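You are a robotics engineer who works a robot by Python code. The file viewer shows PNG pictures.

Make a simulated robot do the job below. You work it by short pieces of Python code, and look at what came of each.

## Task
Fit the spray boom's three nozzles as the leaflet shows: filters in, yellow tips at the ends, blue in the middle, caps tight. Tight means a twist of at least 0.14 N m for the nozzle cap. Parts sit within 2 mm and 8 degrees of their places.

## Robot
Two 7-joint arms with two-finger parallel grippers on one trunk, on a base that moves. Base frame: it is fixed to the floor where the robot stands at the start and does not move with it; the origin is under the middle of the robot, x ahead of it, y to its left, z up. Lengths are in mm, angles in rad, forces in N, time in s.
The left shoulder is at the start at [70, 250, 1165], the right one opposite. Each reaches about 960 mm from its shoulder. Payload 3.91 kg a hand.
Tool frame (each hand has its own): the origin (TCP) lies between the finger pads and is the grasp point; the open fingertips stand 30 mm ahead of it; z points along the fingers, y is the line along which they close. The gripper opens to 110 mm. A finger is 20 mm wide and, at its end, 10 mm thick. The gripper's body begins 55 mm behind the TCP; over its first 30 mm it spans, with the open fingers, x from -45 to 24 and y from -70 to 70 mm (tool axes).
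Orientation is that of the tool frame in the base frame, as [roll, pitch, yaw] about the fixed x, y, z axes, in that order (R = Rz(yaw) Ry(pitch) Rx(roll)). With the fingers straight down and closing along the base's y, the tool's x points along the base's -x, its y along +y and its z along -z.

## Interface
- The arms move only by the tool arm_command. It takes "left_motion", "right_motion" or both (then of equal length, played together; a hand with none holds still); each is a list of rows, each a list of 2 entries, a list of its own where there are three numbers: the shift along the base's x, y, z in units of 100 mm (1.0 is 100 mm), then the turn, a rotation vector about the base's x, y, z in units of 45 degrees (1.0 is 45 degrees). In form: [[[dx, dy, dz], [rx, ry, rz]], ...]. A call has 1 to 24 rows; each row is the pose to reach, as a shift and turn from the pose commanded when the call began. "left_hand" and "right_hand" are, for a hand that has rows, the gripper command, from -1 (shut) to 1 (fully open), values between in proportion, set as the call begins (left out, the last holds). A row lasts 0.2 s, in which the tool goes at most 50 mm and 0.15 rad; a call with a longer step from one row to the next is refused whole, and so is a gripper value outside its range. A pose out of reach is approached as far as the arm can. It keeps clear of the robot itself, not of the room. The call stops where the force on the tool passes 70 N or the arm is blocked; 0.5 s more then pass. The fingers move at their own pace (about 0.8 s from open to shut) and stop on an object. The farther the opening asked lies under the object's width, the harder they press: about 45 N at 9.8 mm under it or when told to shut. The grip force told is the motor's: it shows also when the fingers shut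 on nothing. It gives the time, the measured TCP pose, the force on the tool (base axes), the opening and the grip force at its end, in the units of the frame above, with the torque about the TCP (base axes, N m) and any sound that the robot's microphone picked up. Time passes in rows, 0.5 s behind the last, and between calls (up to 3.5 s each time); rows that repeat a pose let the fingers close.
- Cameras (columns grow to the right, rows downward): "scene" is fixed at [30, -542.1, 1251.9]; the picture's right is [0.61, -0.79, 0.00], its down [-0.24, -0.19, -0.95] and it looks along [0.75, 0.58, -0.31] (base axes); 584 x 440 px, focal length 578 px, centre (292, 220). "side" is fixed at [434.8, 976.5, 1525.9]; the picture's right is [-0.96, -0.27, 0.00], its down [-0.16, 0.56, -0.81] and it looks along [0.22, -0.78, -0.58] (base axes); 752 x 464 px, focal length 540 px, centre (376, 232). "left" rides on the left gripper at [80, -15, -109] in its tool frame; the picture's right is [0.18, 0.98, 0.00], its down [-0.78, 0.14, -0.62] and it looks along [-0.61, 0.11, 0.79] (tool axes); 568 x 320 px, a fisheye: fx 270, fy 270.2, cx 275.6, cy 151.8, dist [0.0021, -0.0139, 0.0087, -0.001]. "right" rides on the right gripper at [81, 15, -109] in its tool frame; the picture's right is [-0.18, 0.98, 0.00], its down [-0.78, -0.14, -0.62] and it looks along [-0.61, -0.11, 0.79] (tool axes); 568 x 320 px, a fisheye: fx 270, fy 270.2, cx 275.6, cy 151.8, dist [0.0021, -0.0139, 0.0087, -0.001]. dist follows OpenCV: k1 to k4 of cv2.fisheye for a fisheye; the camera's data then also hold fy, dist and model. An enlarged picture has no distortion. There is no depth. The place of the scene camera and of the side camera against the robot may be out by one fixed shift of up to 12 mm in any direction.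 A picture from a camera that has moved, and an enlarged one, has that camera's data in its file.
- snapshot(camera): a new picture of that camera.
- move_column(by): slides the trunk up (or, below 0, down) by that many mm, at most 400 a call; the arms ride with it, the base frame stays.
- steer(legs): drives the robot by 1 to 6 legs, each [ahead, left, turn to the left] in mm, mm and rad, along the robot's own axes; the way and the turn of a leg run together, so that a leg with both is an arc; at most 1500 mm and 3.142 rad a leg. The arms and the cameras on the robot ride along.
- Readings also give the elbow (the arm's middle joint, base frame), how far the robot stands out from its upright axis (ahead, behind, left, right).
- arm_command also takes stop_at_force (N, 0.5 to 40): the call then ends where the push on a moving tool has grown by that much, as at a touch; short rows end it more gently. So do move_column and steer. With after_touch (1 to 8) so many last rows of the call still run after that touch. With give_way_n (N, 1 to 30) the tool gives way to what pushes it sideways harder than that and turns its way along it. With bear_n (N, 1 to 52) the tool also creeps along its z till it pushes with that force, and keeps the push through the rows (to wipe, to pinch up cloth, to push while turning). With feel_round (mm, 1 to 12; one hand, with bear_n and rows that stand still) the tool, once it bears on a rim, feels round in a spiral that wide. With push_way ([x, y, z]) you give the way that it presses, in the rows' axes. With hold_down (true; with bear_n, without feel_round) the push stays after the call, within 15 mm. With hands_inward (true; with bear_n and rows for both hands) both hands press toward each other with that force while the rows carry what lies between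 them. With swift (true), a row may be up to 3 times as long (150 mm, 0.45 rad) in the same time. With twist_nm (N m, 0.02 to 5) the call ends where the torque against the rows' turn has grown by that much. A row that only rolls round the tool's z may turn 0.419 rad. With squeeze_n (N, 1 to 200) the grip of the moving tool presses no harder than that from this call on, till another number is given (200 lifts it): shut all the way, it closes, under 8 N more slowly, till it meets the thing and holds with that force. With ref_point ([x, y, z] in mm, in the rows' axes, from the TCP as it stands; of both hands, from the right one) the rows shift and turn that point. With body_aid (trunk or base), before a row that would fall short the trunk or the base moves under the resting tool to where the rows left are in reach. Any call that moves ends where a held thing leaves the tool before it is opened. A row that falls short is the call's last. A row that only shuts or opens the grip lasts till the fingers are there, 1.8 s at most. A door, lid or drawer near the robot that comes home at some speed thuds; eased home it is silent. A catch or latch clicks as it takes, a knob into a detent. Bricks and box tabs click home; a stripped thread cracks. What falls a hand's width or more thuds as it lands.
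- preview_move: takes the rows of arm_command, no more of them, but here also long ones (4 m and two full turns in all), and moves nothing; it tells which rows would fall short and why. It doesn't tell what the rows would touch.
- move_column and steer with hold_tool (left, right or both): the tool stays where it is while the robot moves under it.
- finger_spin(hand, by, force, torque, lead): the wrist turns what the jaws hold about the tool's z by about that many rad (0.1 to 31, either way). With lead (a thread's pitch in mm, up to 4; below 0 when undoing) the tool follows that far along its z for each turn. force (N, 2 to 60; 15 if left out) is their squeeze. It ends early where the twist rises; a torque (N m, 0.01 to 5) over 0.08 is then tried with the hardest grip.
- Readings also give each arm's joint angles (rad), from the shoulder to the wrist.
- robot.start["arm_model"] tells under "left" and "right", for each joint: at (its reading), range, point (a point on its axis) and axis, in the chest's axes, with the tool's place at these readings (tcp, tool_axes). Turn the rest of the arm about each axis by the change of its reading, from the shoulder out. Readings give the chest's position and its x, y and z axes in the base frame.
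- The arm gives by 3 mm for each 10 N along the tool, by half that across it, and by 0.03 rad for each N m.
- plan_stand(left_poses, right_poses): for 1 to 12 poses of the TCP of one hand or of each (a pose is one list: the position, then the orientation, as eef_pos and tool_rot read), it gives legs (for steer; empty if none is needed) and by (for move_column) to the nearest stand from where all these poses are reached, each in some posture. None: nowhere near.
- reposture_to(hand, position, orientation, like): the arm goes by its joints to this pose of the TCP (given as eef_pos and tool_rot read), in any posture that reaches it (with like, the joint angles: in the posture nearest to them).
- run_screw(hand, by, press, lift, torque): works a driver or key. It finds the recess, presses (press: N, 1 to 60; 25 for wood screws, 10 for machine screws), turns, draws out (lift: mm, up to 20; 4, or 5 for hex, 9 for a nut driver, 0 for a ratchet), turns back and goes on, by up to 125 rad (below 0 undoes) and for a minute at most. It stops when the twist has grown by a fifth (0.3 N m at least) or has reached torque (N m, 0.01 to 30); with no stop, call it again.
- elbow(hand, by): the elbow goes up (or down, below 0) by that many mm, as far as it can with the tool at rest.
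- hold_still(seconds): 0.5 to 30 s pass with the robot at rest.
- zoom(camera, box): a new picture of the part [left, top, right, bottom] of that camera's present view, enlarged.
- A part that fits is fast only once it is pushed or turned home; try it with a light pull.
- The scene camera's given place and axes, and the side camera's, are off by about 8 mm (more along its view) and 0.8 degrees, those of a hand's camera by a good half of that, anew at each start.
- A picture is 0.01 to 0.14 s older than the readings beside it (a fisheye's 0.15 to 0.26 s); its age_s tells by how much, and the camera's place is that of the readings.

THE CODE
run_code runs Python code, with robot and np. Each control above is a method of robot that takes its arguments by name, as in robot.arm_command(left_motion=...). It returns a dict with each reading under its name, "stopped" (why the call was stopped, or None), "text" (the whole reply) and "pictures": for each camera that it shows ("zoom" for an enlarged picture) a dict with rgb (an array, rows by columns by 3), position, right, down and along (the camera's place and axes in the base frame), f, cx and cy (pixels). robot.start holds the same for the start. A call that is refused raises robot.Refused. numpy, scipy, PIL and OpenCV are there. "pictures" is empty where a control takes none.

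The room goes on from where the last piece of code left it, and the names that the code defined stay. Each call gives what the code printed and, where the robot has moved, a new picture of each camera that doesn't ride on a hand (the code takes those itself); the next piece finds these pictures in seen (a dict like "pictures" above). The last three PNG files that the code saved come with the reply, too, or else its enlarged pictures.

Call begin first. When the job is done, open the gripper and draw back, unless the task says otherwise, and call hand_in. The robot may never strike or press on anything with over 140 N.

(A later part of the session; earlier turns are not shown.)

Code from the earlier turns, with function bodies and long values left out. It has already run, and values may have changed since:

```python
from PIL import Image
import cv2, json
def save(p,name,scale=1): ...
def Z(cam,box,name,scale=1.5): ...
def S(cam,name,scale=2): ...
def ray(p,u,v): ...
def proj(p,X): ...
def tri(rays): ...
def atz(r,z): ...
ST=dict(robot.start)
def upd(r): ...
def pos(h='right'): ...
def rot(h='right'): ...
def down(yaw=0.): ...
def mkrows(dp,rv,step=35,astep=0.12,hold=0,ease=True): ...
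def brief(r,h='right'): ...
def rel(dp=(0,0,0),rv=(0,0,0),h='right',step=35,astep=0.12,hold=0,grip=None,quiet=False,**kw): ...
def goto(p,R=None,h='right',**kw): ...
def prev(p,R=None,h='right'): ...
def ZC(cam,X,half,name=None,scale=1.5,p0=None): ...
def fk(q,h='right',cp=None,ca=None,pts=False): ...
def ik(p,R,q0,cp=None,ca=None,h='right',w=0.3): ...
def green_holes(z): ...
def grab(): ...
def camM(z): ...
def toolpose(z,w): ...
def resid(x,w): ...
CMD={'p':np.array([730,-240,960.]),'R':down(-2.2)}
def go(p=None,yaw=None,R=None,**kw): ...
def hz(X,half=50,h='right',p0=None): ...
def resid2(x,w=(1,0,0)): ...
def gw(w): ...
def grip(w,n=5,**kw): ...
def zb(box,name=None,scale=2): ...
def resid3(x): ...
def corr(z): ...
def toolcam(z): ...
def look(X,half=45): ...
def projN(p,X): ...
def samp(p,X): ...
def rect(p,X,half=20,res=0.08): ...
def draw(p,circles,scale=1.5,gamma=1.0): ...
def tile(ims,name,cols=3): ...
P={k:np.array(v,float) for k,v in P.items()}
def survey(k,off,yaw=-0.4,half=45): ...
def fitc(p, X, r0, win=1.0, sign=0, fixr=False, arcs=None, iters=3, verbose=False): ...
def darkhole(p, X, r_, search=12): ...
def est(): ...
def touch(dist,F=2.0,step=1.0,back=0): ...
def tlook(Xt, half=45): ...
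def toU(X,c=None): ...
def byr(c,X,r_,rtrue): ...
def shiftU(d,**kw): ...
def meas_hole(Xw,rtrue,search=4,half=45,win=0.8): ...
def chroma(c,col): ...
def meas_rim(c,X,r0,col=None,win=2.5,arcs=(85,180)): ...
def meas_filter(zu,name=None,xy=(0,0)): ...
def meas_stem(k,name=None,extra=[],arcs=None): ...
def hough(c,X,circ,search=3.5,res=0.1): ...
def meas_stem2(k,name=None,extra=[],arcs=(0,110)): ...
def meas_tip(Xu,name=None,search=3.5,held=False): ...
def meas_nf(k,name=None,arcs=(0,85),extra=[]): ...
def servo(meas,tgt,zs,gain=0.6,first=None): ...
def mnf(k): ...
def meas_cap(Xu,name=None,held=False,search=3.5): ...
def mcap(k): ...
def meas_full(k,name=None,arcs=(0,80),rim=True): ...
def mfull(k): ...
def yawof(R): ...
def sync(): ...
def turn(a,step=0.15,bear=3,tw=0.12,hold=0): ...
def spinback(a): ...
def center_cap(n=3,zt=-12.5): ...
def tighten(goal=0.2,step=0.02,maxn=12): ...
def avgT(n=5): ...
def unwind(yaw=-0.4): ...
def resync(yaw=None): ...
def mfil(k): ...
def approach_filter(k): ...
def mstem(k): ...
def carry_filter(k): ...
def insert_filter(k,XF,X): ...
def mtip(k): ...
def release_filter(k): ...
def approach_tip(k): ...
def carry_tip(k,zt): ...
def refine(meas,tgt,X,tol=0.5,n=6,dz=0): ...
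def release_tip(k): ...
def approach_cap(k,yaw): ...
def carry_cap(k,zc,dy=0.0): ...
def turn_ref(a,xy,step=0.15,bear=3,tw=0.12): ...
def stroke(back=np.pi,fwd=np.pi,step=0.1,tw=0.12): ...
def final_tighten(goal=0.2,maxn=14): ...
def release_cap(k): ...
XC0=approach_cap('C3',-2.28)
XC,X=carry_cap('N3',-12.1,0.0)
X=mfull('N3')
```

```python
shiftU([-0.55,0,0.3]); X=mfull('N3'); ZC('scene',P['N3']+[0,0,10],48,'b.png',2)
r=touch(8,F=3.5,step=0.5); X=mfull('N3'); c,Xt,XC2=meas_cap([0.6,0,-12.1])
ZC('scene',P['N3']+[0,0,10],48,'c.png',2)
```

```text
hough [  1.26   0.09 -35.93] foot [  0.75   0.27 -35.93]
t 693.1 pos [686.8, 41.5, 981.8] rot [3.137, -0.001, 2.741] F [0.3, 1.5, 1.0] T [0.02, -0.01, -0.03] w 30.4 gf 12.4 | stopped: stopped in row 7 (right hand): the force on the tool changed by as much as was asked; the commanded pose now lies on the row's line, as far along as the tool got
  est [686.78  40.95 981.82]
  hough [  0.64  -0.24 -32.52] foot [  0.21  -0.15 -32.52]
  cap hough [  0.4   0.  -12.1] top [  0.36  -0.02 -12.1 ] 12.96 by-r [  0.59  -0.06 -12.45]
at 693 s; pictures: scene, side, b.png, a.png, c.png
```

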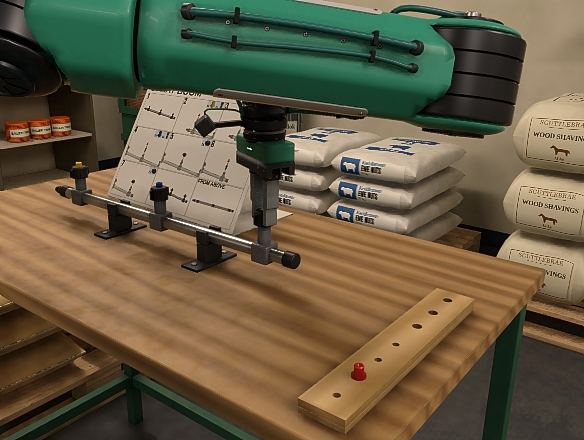

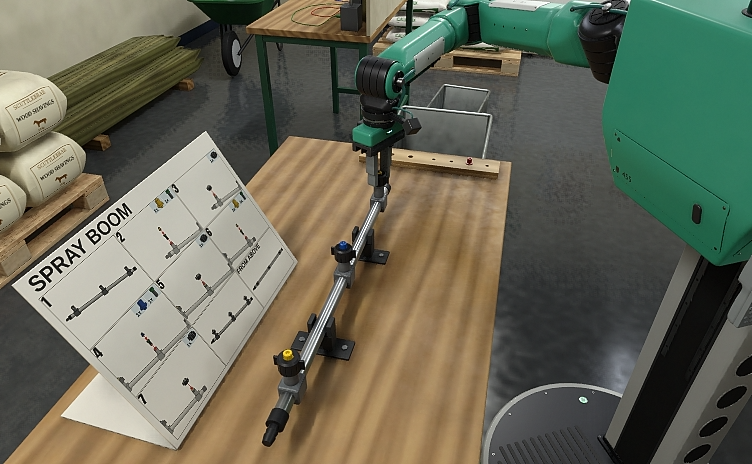

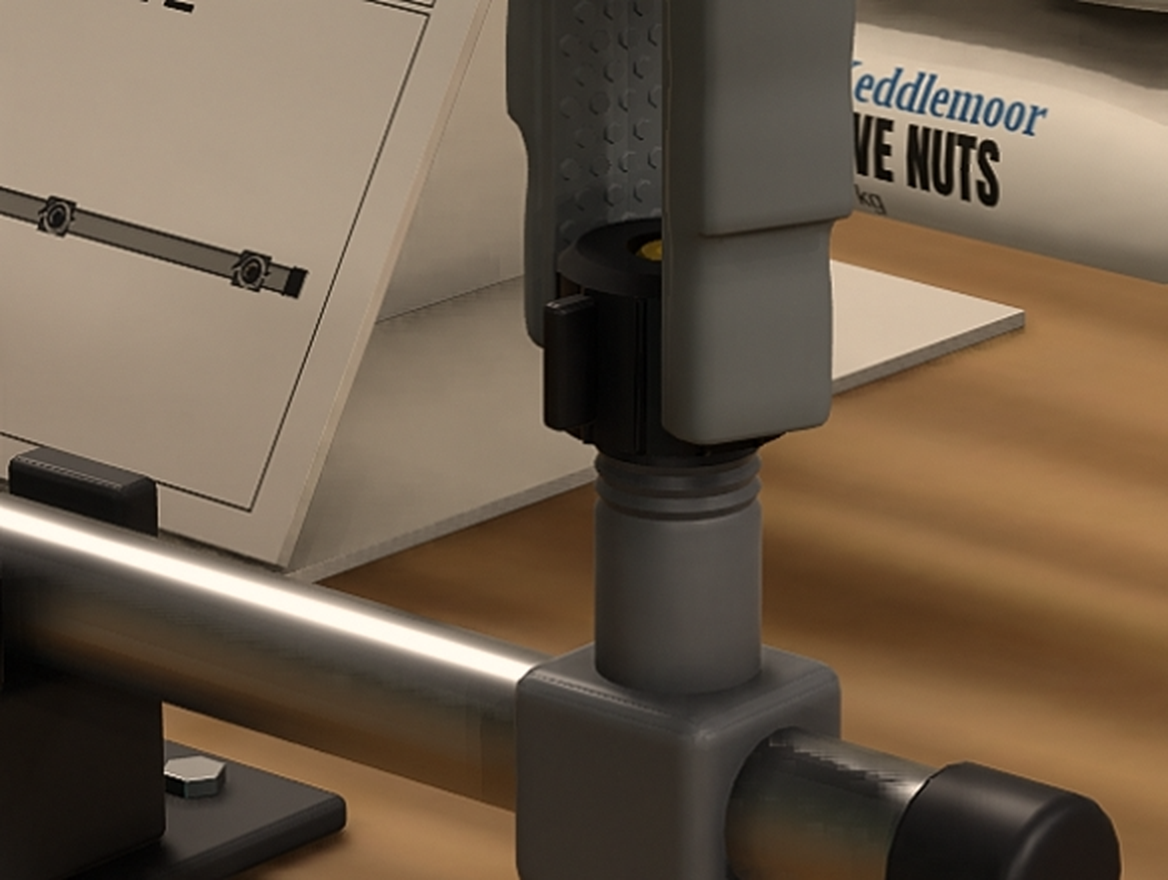

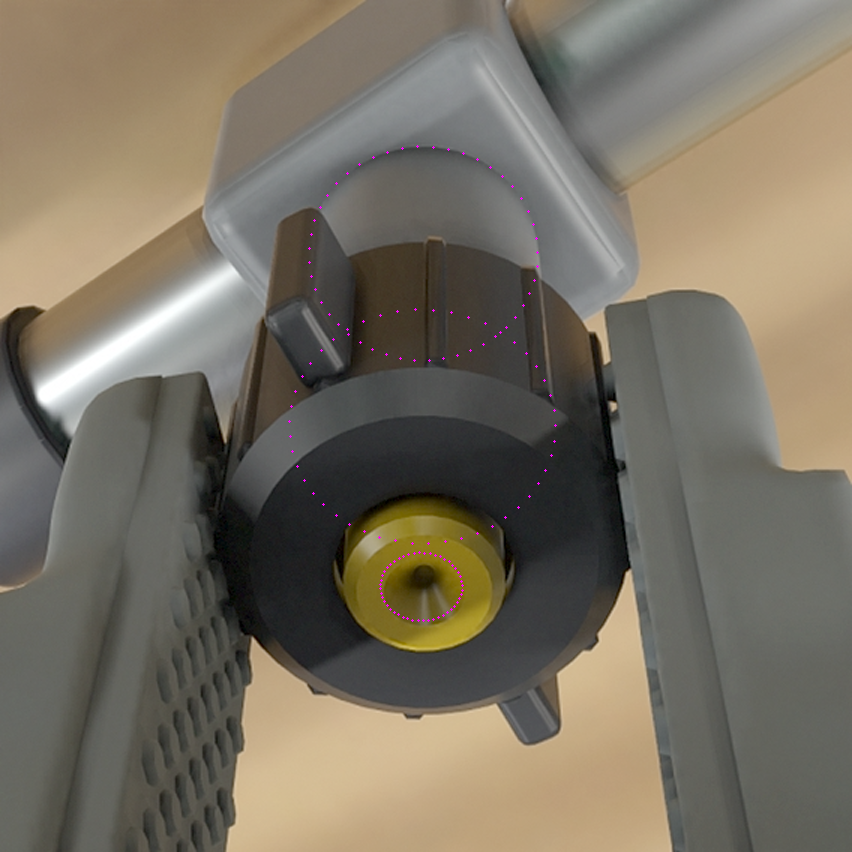

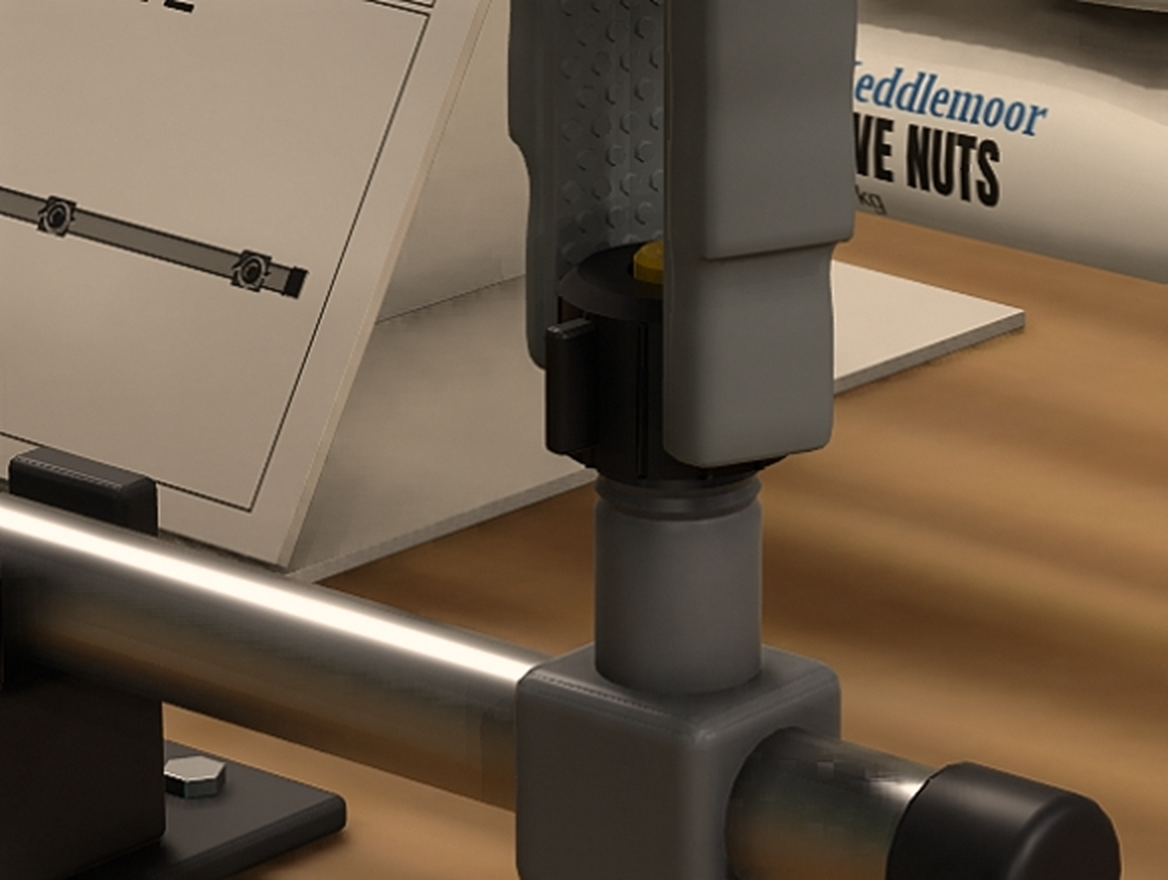

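```python
for i in range(3):
    r=turn_ref(1.3,(0.5,0))
    if r['stopped']: break
ZC('scene',P['N3']+[0,0,10],48,'b.png',2)
if not r['stopped']: r=stroke(back=3.44,step=0.12)
if not r['stopped']: r=stroke(step=0.1)
meas_cap([0,0,-12.5],'a.png')
ZC('scene',P['N3']+[0,0,10],48,'c.png',2)
```

```text
t 695.4 pos [687.0, 40.7, 981.1] rot [3.14, 0.001, 1.439] F [0.7, -0.3, 2.9] T [0.0, -0.04, 0.0] w 30.4 gf 12.4 | stopped: None
  turned 1.303 est [686.14  41.77 981.  ] q7 -0.145 elbow [563.6, -308.8, 1191.8]
t 697.6 pos [686.3, 40.7, 980.4] rot [3.139, 0.001, 0.141] F [-0.2, -0.4, 2.5] T [0.02, -0.01, 0.06] w 30.4 gf 12.2 | stopped: None
  turned 1.298 est [687.09  41.16 980.13] q7 1.147 elbow [562.4, -307.8, 1187.3]
t 699.9 pos [687.9, 41.2, 979.5] rot [3.14, 0.0, -1.155] F [0.8, 0.0, 1.9] T [0.02, 0.0, 0.02] w 30.4 gf 12.4 | stopped: None
  turned 1.296 est [687.97  41.32 980.18] q7 2.438 elbow [563.3, -309.3, 1181.0]
t 700.8 pos [686.4, 41.3, 978.1] rot [3.14, -0.002, -1.153] F [-0.3, -0.1, -0.6] T [0.01, -0.01, 0.01] w 62.2 gf 0.1 | stopped: None
t 708.4 pos [688.5, 40.6, 978.3] rot [-3.14, -0.002, 2.281] F [0.1, 0.0, 0.2] T [0.0, 0.0, 0.01] w 62.2 gf 0.2 | stopped: None
  q [1.475, 1.356, -1.723, 2.103, -1.714, 1.37, -0.97] [572.9, -306.8, 1247.4]
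  cap hough [  0.2   0.5 -12.5] top [  0.35   0.5  -12.5 ] 13.21 by-r [ -0.93   0.73 -10.52]
  cap hough [ -0.7   0.  -12.5] top [ -0.7   -0.05 -12.5 ] 13.03 by-r [ -0.91  -0.01 -12.17]
  cap hough [  1.1  -0.1 -12.5] top [  1.12  -0.11 -12.5 ] 13.12 by-r [  0.37   0.03 -11.35]
t 714.2 pos [686.4, 40.2, 979.4] rot [3.14, -0.002, 2.286] F [-0.4, 0.6, -0.8] T [-0.02, -0.05, -0.01] w 29.3 gf 12.8 | stopped: None
t 717.4 pos [686.7, 40.2, 978.7] rot [-3.139, 0.0, 0.713] F [2.8, 1.8, 2.3] T [0.01, 0.02, 0.03] w 29.3 gf 12.8 | stopped: None
  turned 1.574 est [686.88  40.9  978.  ] q7 0.6 []
t 720.7 pos [688.6, 42.1, 978.2] rot [-3.14, 0.001, -0.864] F [1.3, 1.4, 1.8] T [-0.06, 0.09, 0.04] w 29.3 gf 13.3 | stopped: None
  turned 1.577 est [687.9   42.53 978.78] q7 2.169 []
t 721.6 pos [687.2, 40.9, 977.2] rot [3.141, 0.003, -0.856] F [0.3, 0.0, -0.3] T [-0.02, -0.01, -0.01] w 61.9 gf 0.0 | stopped: None
t 726.5 pos [687.0, 40.5, 978.6] rot [3.138, -0.002, 2.286] F [0.9, 0.2, -0.6] T [0.02, -0.04, -0.02] w 61.9 gf 0.1 | stopped: None
  q [1.34, 1.361, -1.569, 2.108, -1.731, 1.398, -0.977] [570.3, -306.0, 1233.8]
  cap hough [  1.2  -0.1 -12.5] top [  1.25  -0.1  -12.5 ] 13.17 by-r [  0.21   0.1  -10.9 ]
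  cap hough [  1.3   0.5 -12.5] top [  1.32   0.52 -12.5 ] 13.12 by-r [  0.6    0.65 -11.41]
  cap hough [  0.4   0.6 -12.5] top [  0.39   0.56 -12.5 ] 12.98 by-r [  0.54   0.54 -12.73]
  cap hough [  0.4   0.6 -12.5] top [  0.4    0.61 -12.5 ] 12.98 by-r [  0.53   0.58 -12.7 ]
t 734.1 pos [687.8, 40.2, 980.2] rot [-3.14, -0.002, 2.282] F [0.2, 0.3, 2.0] T [0.08, -0.04, -0.01] w 29.0 gf 13.4 | stopped: None
t 737.7 pos [688.2, 40.7, 979.7] rot [-3.141, 0.005, 0.716] F [-4.1, -0.3, 1.0] T [0.04, -0.01, 0.01] w 29.1 gf 13.8 | stopped: None
  turned 1.567 est [687.36  41.07 979.67] q7 0.59 []
t 741.3 pos [688.1, 41.7, 977.4] rot [3.133, 0.005, -0.863] F [-2.8, 2.3, 1.7] T [0.01, 0.01, 0.04] w 29.1 gf 14.3 | stopped: None
  turned 1.578 est [687.71  41.6  977.51] q7 2.161 []
  cap hough [ -0.6   0.1 -12.5] top [ -0.56   0.08 -12.5 ] 12.92 by-r [ -0.1   -0.01 -13.23]
at 741 s; pictures: scene, side, b.png, a.png, c.png
```

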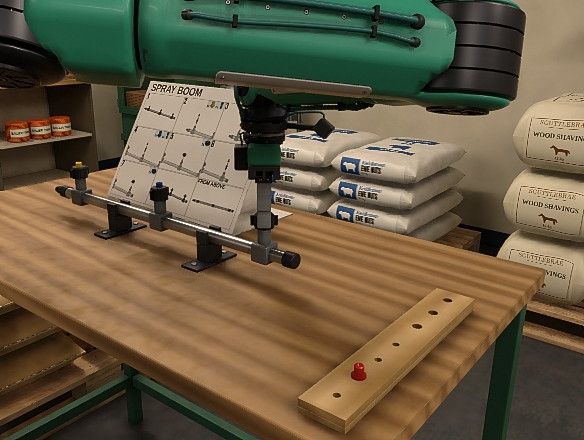

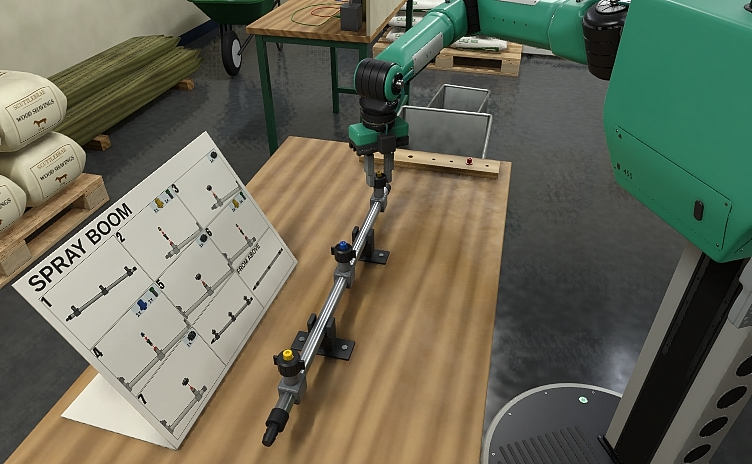

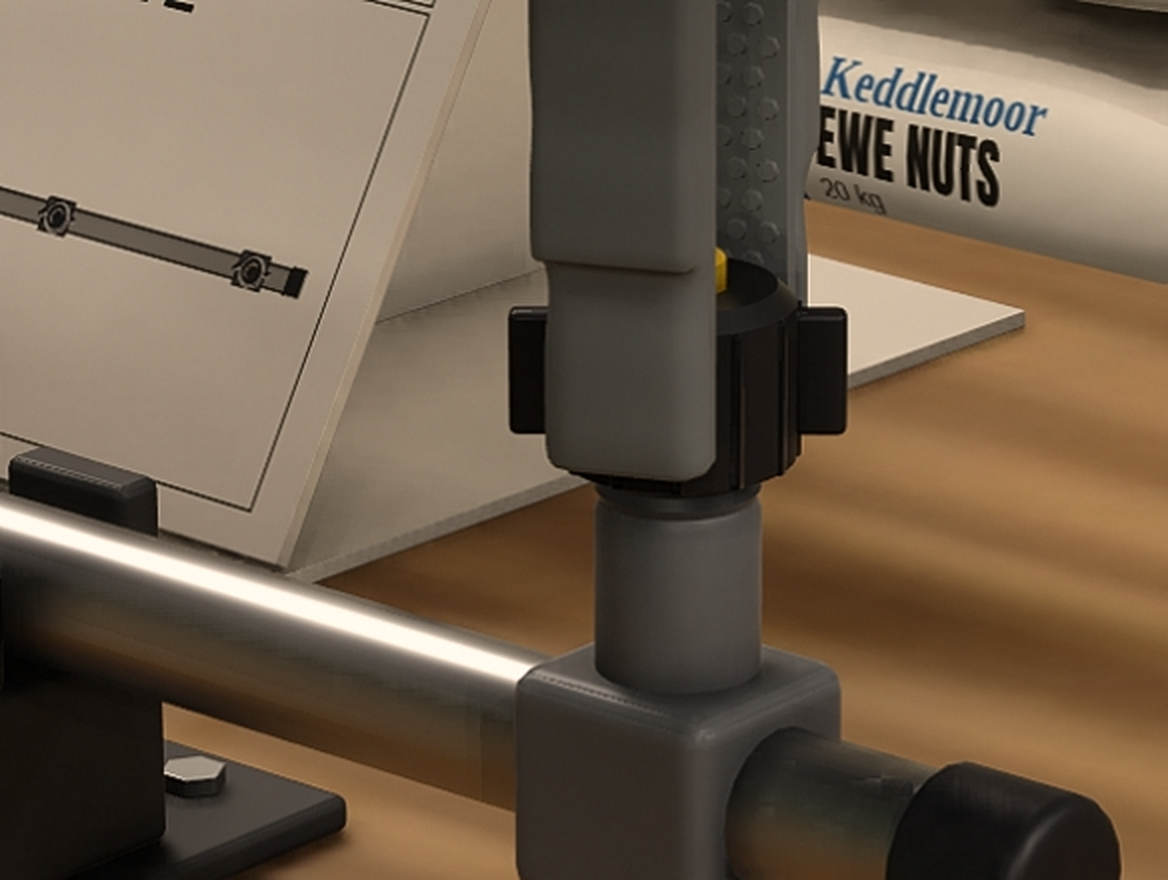

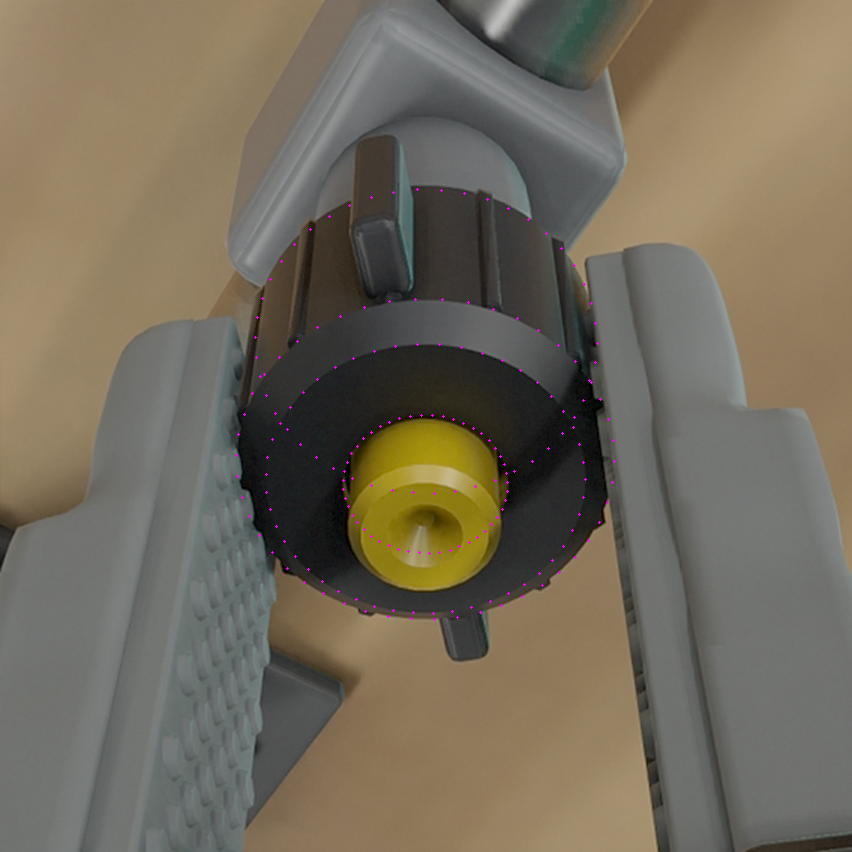

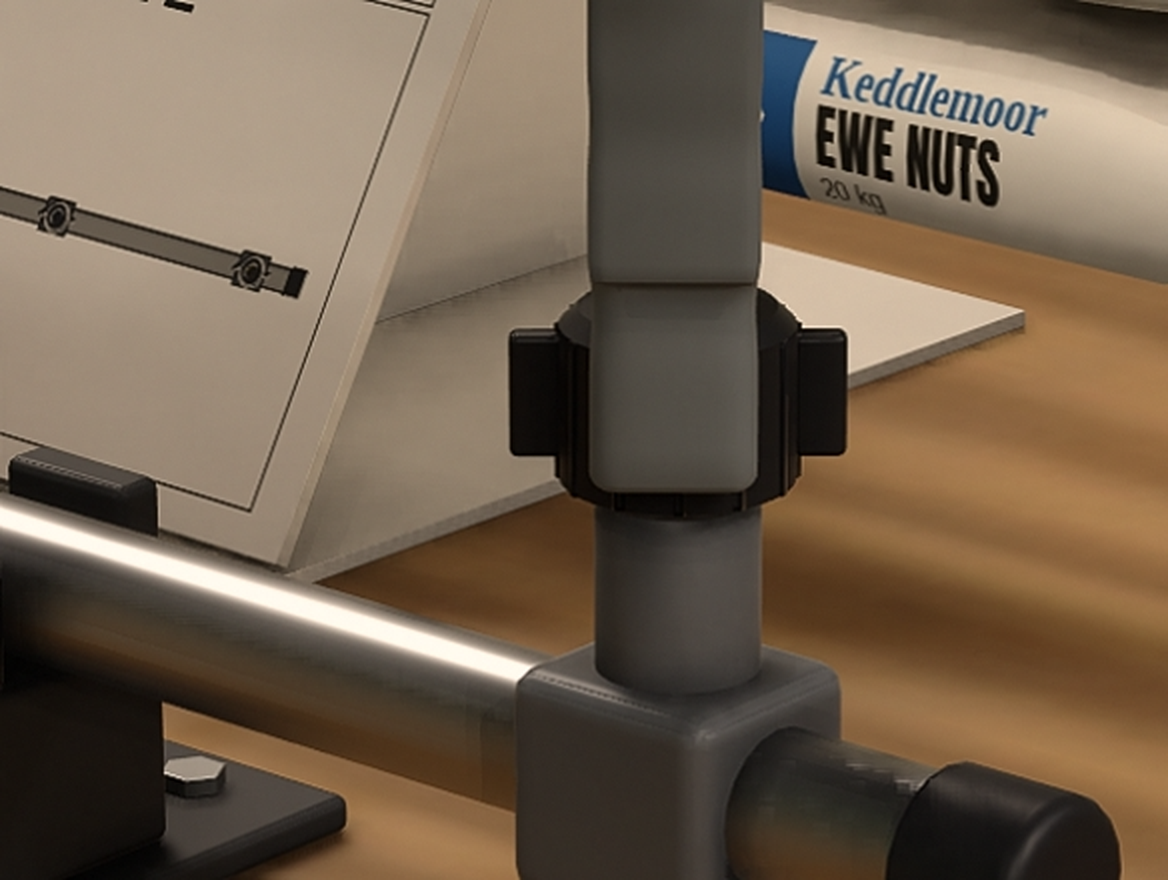

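```python
r=stroke(step=0.07,tw=0.11)
print(r['stopped'], ST['right_tool_rot'], ST['right_joint angles'][6], ST['right_eef_pos'] if 'right_eef_pos' in ST else '')
if r['stopped']:
    t=final_tighten(); print('T',t)
```

```text
t 742.2 pos [688.2, 40.7, 976.1] rot [3.135, -0.003, -0.863] F [0.4, 0.1, -0.3] T [0.0, 0.01, -0.02] w 62.4 gf 0.1 | stopped: None
t 747.1 pos [688.6, 40.5, 975.8] rot [3.141, 0.001, 2.288] F [-0.4, 0.3, -0.1] T [0.02, 0.01, 0.0] w 62.4 gf 0.2 | stopped: None
  q [1.239, 1.358, -1.45, 2.107, -1.738, 1.431, -0.983] [568.5, -309.3, 1221.3]
  cap hough [  0.   -0.5 -12.5] top [  0.05  -0.41 -12.5 ] 13.08 by-r [ -0.43  -0.32 -11.75]
  cap hough [ -0.2  -0.4 -12.5] top [ -0.12  -0.36 -12.5 ] 13.05 by-r [ -0.44  -0.3  -12.01]
  cap hough [ -0.3   0.6 -12.5] top [ -0.29   0.66 -12.5 ] 13.03 by-r [ -0.5    0.69 -12.18]
  cap hough [  0.5   0.6 -12.5] top [  0.45   0.69 -12.5 ] 13.01 by-r [  0.4    0.7  -12.43]
t 754.5 pos [687.2, 40.6, 977.8] rot [-3.14, 0.001, 2.286] F [-2.0, -2.6, -0.5] T [-0.02, 0.07, -0.01] w 29.3 gf 12.9 | stopped: None
t 759.5 pos [687.4, 42.8, 976.6] rot [3.14, 0.006, 0.715] F [-3.0, -2.9, 1.9] T [0.05, -0.04, 0.03] w 29.3 gf 12.5 | stopped: None
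  turned 1.571 est [687.38  42.89 976.54] q7 0.586 []
t 761.9 pos [687.6, 42.6, 976.3] rot [3.141, 0.007, 0.163] F [-0.1, 0.4, -0.3] T [0.01, 0.03, -0.04] w 29.3 gf 13.1 | stopped: stopped in row 9 (right hand): the torque grew by the amount asked; the commanded pose is now the measured one
  turned 0.553 est [687.46  42.42 976.11] q7 1.134 []
stopped in row 9 (right hand): the torque grew by the amount asked; the commanded pose is now the measured one [3.141, 0.007, 0.163] 1.134 [687.6, 42.6, 976.3]
  step 0 Tz 0.12 F [-0.2, -0.6, 2.5] yaw 0.148 q7 1.148 w 29.3 None []
  Tz [0.14, 0.11, 0.11] mean 0.120
  step 0 Tz 0.14 F [0.2, 0.8, 2.1] yaw 0.133 q7 1.161 w 29.3 None []
  Tz [0.11, 0.11, 0.1] mean 0.107
  step 0 Tz 0.14 F [0.3, 0.2, 2.3] yaw 0.104 q7 1.19 w 29.3 None []
  Tz [0.09, 0.07, 0.1] mean 0.087
  step 0 Tz 0.14 F [-1.7, -1.8, 0.5] yaw 0.08 q7 1.213 w 29.3 None []
  Tz [0.1, 0.14, 0.1] mean 0.113
  step 0 Tz 0.15 F [-2.3, -2.3, 2.1] yaw 0.058 q7 1.236 w 29.3 None []
  Tz [0.14, 0.13, 0.11] mean 0.127
  step 0 Tz 0.17 F [-0.3, -1.0, 0.1] yaw 0.043 q7 1.255 w 29.3 None []
  Tz [0.08, 0.11, 0.11] mean 0.100
  step 0 Tz 0.2 F [-2.5, -2.5, 0.1] yaw 0.022 q7 1.276 w 29.3 None []
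  Tz [0.11, 0.16, 0.16] mean 0.143
  step 0 Tz 0.07 F [-2.6, -3.3, 1.6] yaw 0.001 q7 1.293 w 29.3 None []
  Tz [0.18, 0.16, 0.21] mean 0.183
  step 0 Tz 0.2 F [-2.1, -3.8, 2.5] yaw -0.011 q7 1.304 w 29.3 None []
  Tz [0.22, 0.13, 0.1] mean 0.150
  step 0 Tz 0.23 F [-2.8, -1.9, 1.7] yaw -0.023 q7 1.316 w 29.3 None []
  Tz [0.2, 0.2, 0.14] mean 0.180
  step 0 Tz 0.23 F [-2.4, -1.7, 0.5] yaw -0.04 q7 1.333 w 29.3 None []
  Tz [0.21, 0.18, 0.14] mean 0.177
  step 0 Tz 0.23 F [-2.8, -2.0, 0.9] yaw -0.054 q7 1.346 w 29.4 None []
  Tz [0.17, 0.2, 0.16] mean 0.177
  step 0 Tz 0.25 F [-1.2, -1.8, 0.5] yaw -0.069 q7 1.365 w 29.5 None []
  Tz [0.21, 0.12, 0.19] mean 0.173
  step 0 Tz 0.25 F [-0.9, -4.6, 0.0] yaw -0.09 q7 1.386 w 29.5 None []
  Tz [0.2, 0.21, 0.15] mean 0.187
T 0.18666666666666668
at 793 s; pictures: scene, side, 1236_zoom.png, 1238_zoom.png, 1240_zoom.png
```

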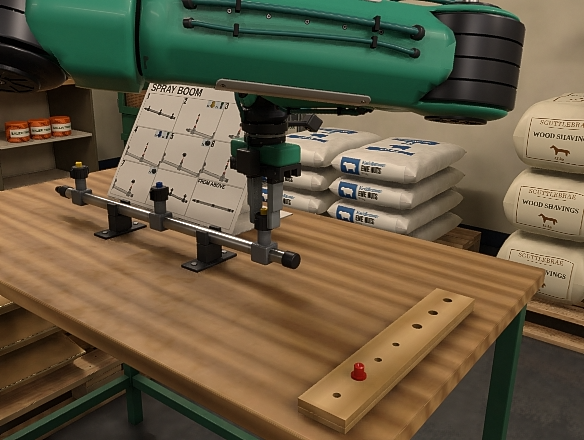

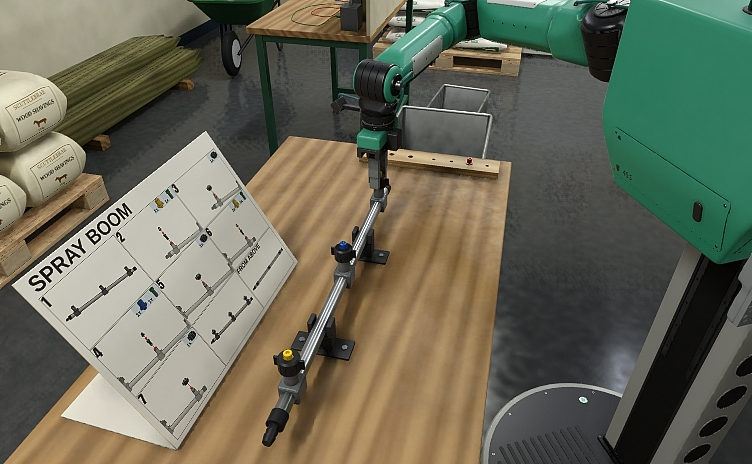

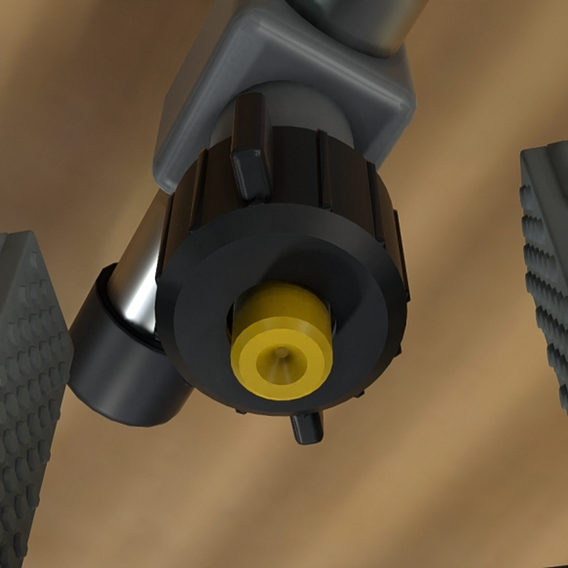

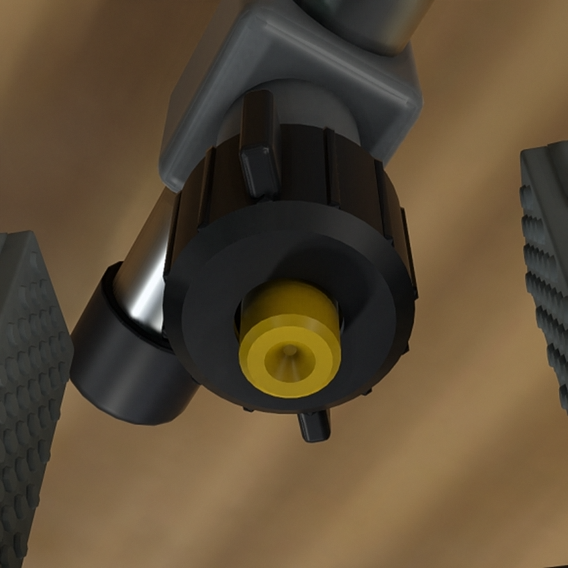

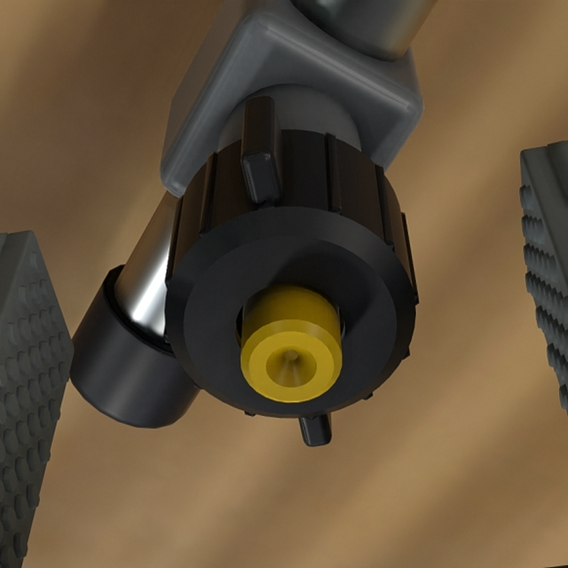

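```python
t=avgT(10)
print(ST['right_tool_rot'],ST['right_grip_width'],ST['right_force'])
ZC('right',P['N3']+[0,0,12],110,'a.png')
```

```text
Tz [0.17, 0.2, 0.15, 0.12, 0.19, 0.23, 0.2, 0.18, 0.15, 0.16] mean 0.175
[3.135, 0.009, -0.091] 29.5 [-1.3, -3.8, 0.4]
at 798 s; pictures: scene, side, a.png
```

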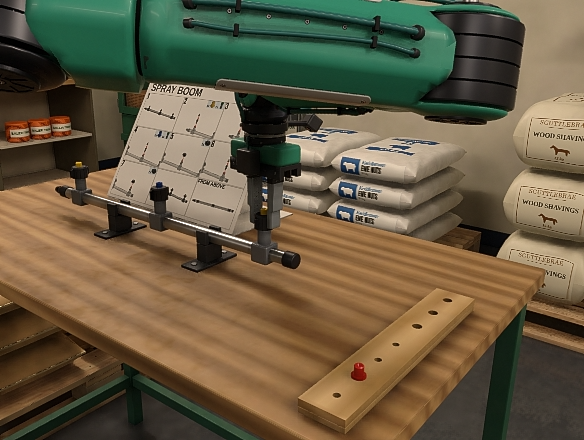

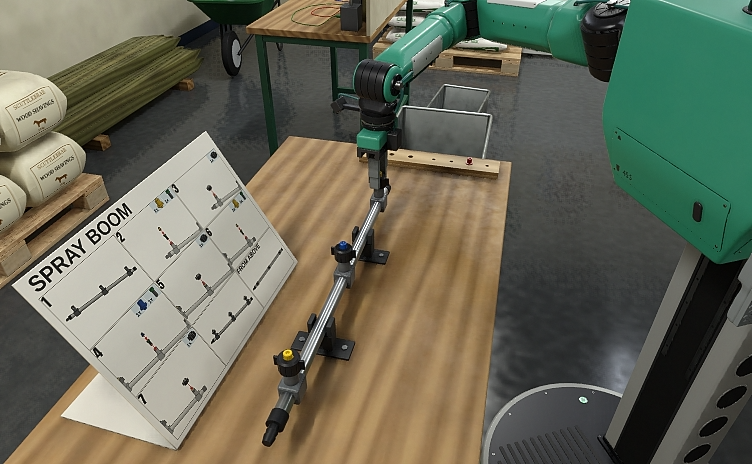

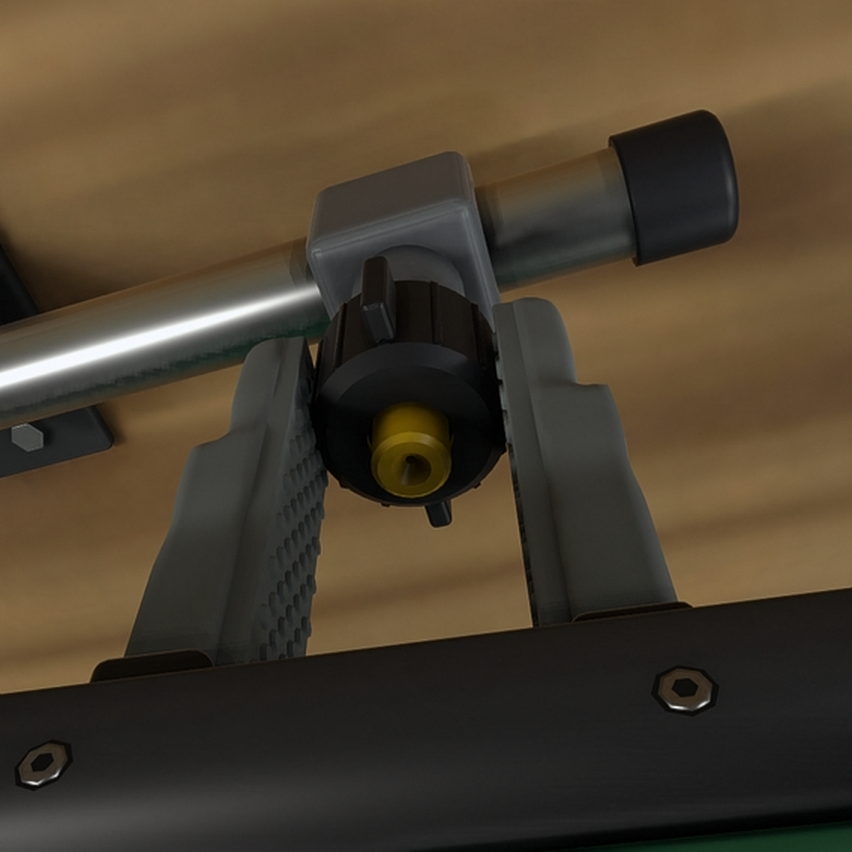

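```python
grip(0,5,squeeze_n=20)
t=avgT(5)
for i in range(6):
    if t>=0.205: break
    tighten(9,0.012,1); t=avgT(6)
print(t)
```

```text
t 798.8 pos [688.6, 42.7, 976.1] rot [3.133, 0.005, -0.089] F [-1.5, -3.7, 2.7] T [-0.17, 0.11, 0.12] w 29.6 gf 17.1 | stopped: None
  Tz [0.17, 0.12, 0.17, 0.21, 0.19] mean 0.172
  step 0 Tz 0.2 F [-1.7, -4.3, 1.6] yaw -0.099 q7 1.393 w 29.6 None []
  Tz [0.16, 0.17, 0.2, 0.14, 0.18, 0.14] mean 0.165
  step 0 Tz 0.25 F [0.5, -2.9, 2.1] yaw -0.112 q7 1.407 w 29.7 None []
  Tz [0.24, 0.17, 0.21, 0.23, 0.21, 0.2] mean 0.210
0.21
at 809 s; pictures: scene, side
```

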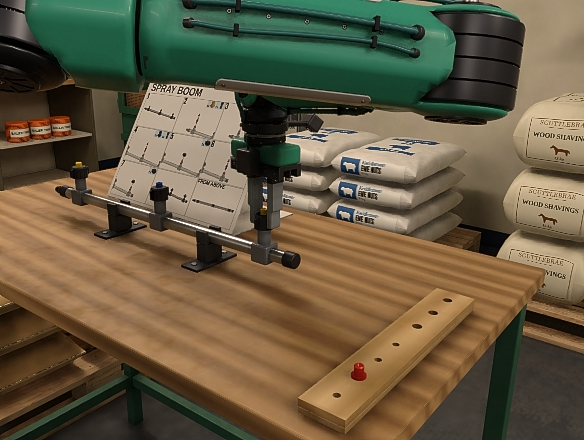

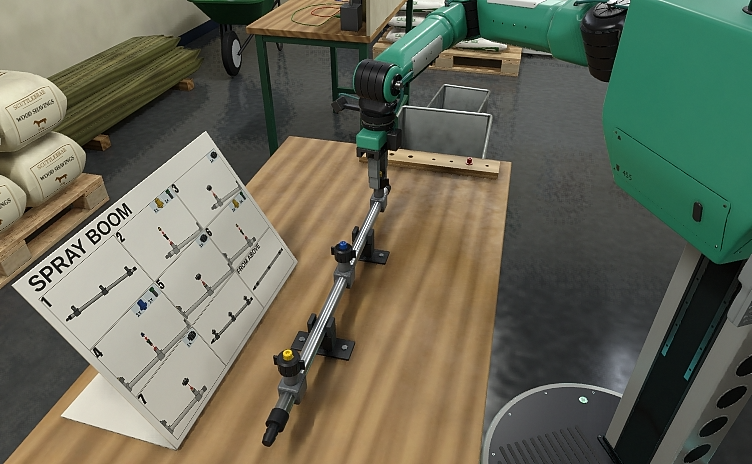

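```python
t=avgT(10)
release_cap('N3')
t0=avgT(6)
```

```text
Tz [0.25, 0.23, 0.22, 0.18, 0.2, 0.23, 0.21, 0.18, 0.21, 0.17] mean 0.208
t 815.0 pos [687.2, 42.1, 976.3] rot [3.135, 0.007, -0.122] F [-0.9, -0.5, -0.5] T [0.02, -0.03, -0.03] w 62.5 gf 0.0 | stopped: None
t 821.4 pos [687.5, 40.6, 1026.7] rot [3.141, 0.005, 2.753] F [1.5, -0.3, 0.7] T [0.0, -0.03, 0.01] w 62.5 gf 0.0 | stopped: None
  q [1.234, 1.37, -1.299, 2.133, -1.667, 1.555, -1.449] [566.1, -312.0, 1224.4]
  tilt err mrad [-2.34 -6.21 10.18] pos err [-1.28 -1.89  0.38]
  cap hough [ -0.76  -0.4  -62.03] top [ -0.69  -0.35 -62.03] 13.01 by-r [ -0.75  -0.34 -61.89]
  Tz [0.03, -0.05, 0.01, 0.0, 0.01, 0.01] mean 0.002
at 825 s; pictures: scene, side, a.png, b.png, c.png
```

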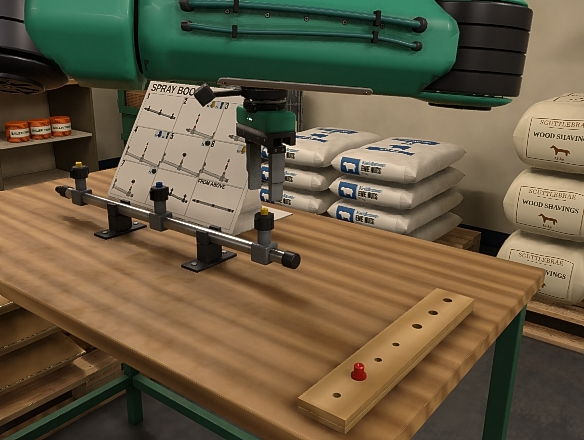

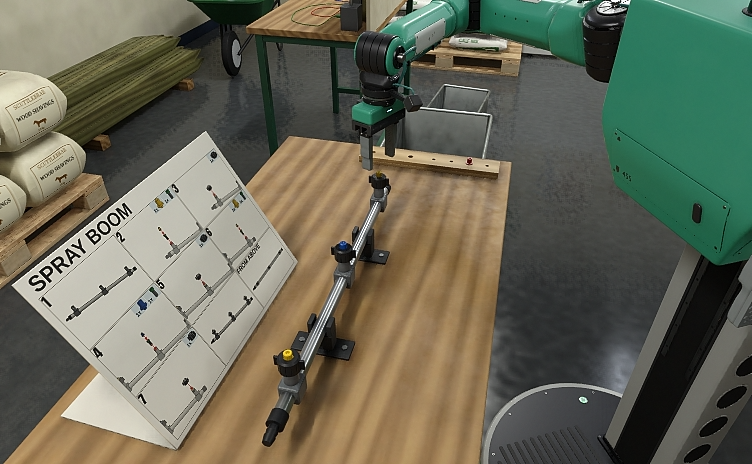

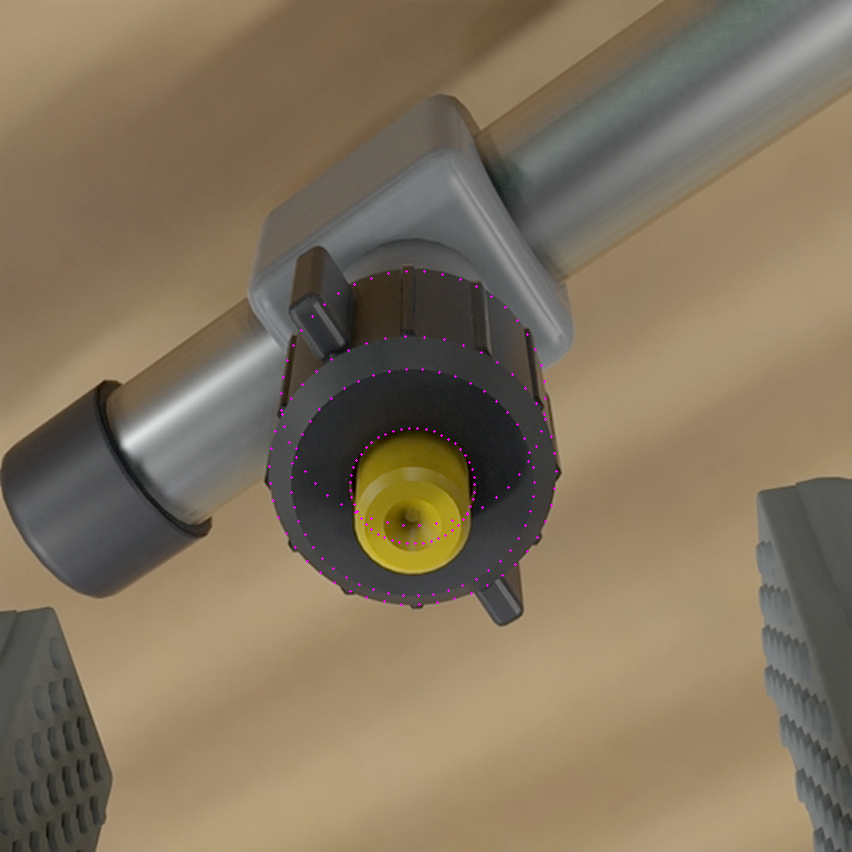

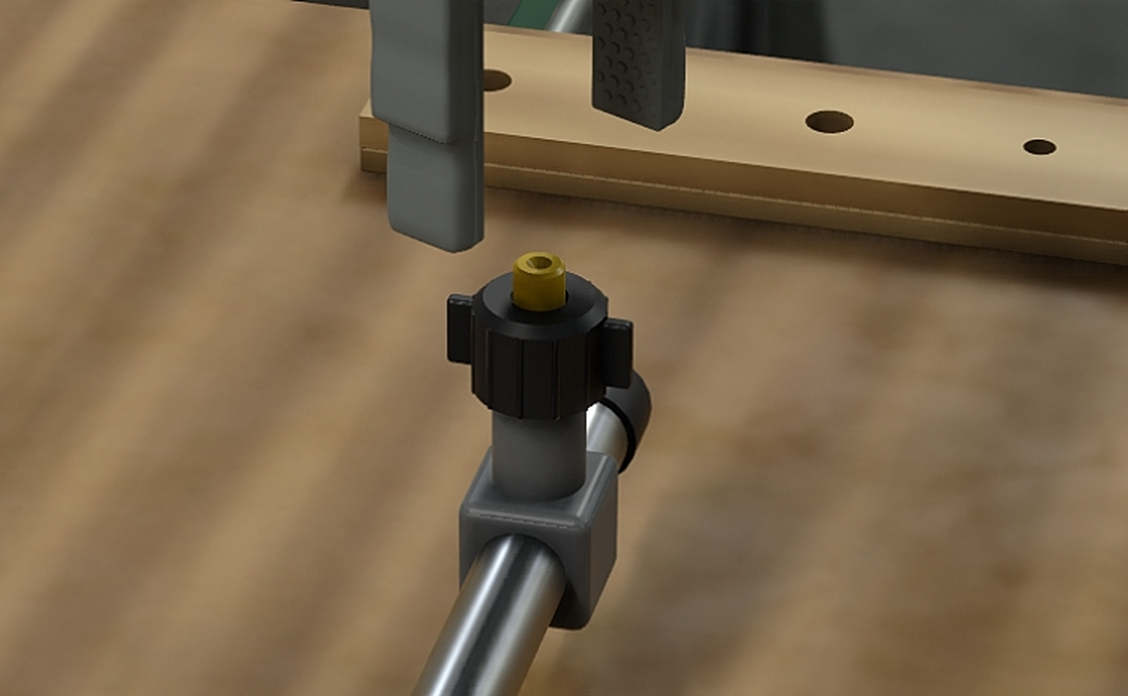

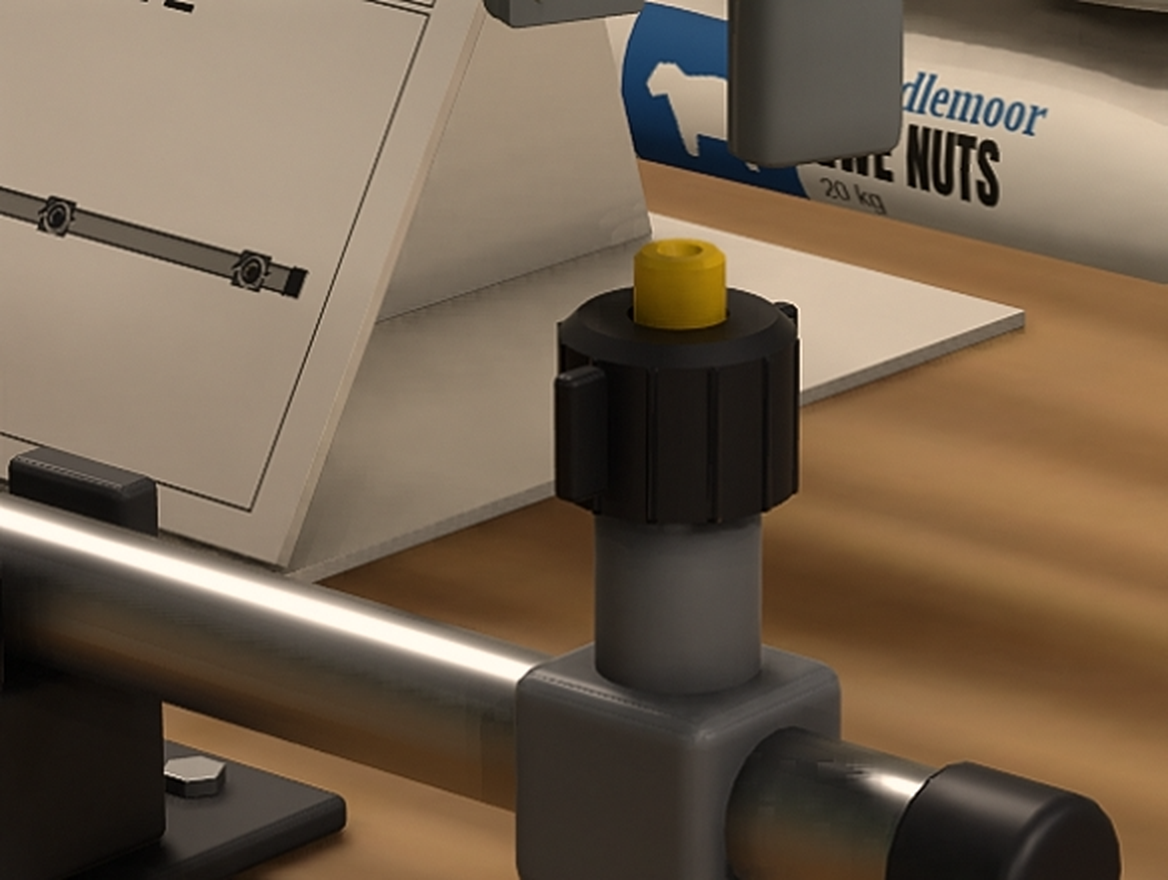

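```python
go([CMD['p'][0],CMD['p'][1],1120])
go([600,-60,1180],grip=1.0)
ims=[]
for k in ('N1','N2','N3'):
    a=ZC('scene',P[k]+[0,0,0],48)['rgb']; b=ZC('side',P[k]+[0,0,0],62)['rgb']
    ims.append(np.vstack([cv2.resize(a,(584,440)),cv2.resize(b,(584,360))]))
Image.fromarray(np.hstack(ims)).save('a.png')
p=robot.zoom(camera='side',box=[0,120,330,460])['pictures']['zoom']; save(p,'b.png',1.6)
s0=robot.start['pictures']['scene']['rgb']; s1=robot.snapshot(camera='scene')['pictures']['scene']['rgb']
Image.fromarray(np.hstack([s0,s1])).save('c.png')
print(ST['text'])
```

```text
t 826.4 pos [684.9, 43.0, 1117.8] rot [3.14, 0.001, 2.746] F [0.0, 0.1, 0.4] T [-0.02, -0.01, 0.01] w 62.5 gf 0.1 | stopped: None
t 827.9 pos [599.6, -61.1, 1180.0] rot [3.141, 0.001, 2.745] F [-0.6, -0.4, 0.2] T [-0.02, -0.01, -0.02] w 110.0 gf 0.1 | stopped: None
time_s: 827.9
left_eef_pos: [239.9, 728.0, 1303.6]
left_tool_rot: [-3.138, -0.001, -2.593]
left_force: [0.0, 0.2, 0.4]
left_ft_torque: [0.0, -0.02, -0.01]
left_grip_width: 110.0
left_grip_force: 0.1
left_joint angles: [2.304, 1.302, -1.724, 1.96, -1.159, 1.997, -2.409]
left_elbow: [-95.3, 769.6, 1334.0]
right_eef_pos: [599.6, -61.1, 1180.0]
right_tool_rot: [3.141, 0.001, 2.745]
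right_force: [-0.6, -0.4, 0.2]
right_ft_torque: [-0.02, -0.01, -0.02]
right_grip_width: 110.0
right_grip_force: 0.1
right_joint angles: [1.431, 1.716, -1.033, 2.344, -1.271, 1.836, -1.522]
right_elbow: [458.3, -389.2, 1267.7]
right joints allow a turn about the tool's z of: [4.538, -1.396]
trunk travel left (down, up): [-689.0, 251.0]
robot x, y, heading: [95.2, 147.9, 0.547]
stands out: [485.0, 290.0, 705.0, 724.0]
chest position: [95.2, 146.6, 1251.6]
chest axes: [[0.8533, 0.5214, -0.0014], [-0.5214, 0.8533, 0.0], [0.0012, 0.0007, 1.0]]
at 828 s; pictures: scene, side, a.png, b.png, c.png
```

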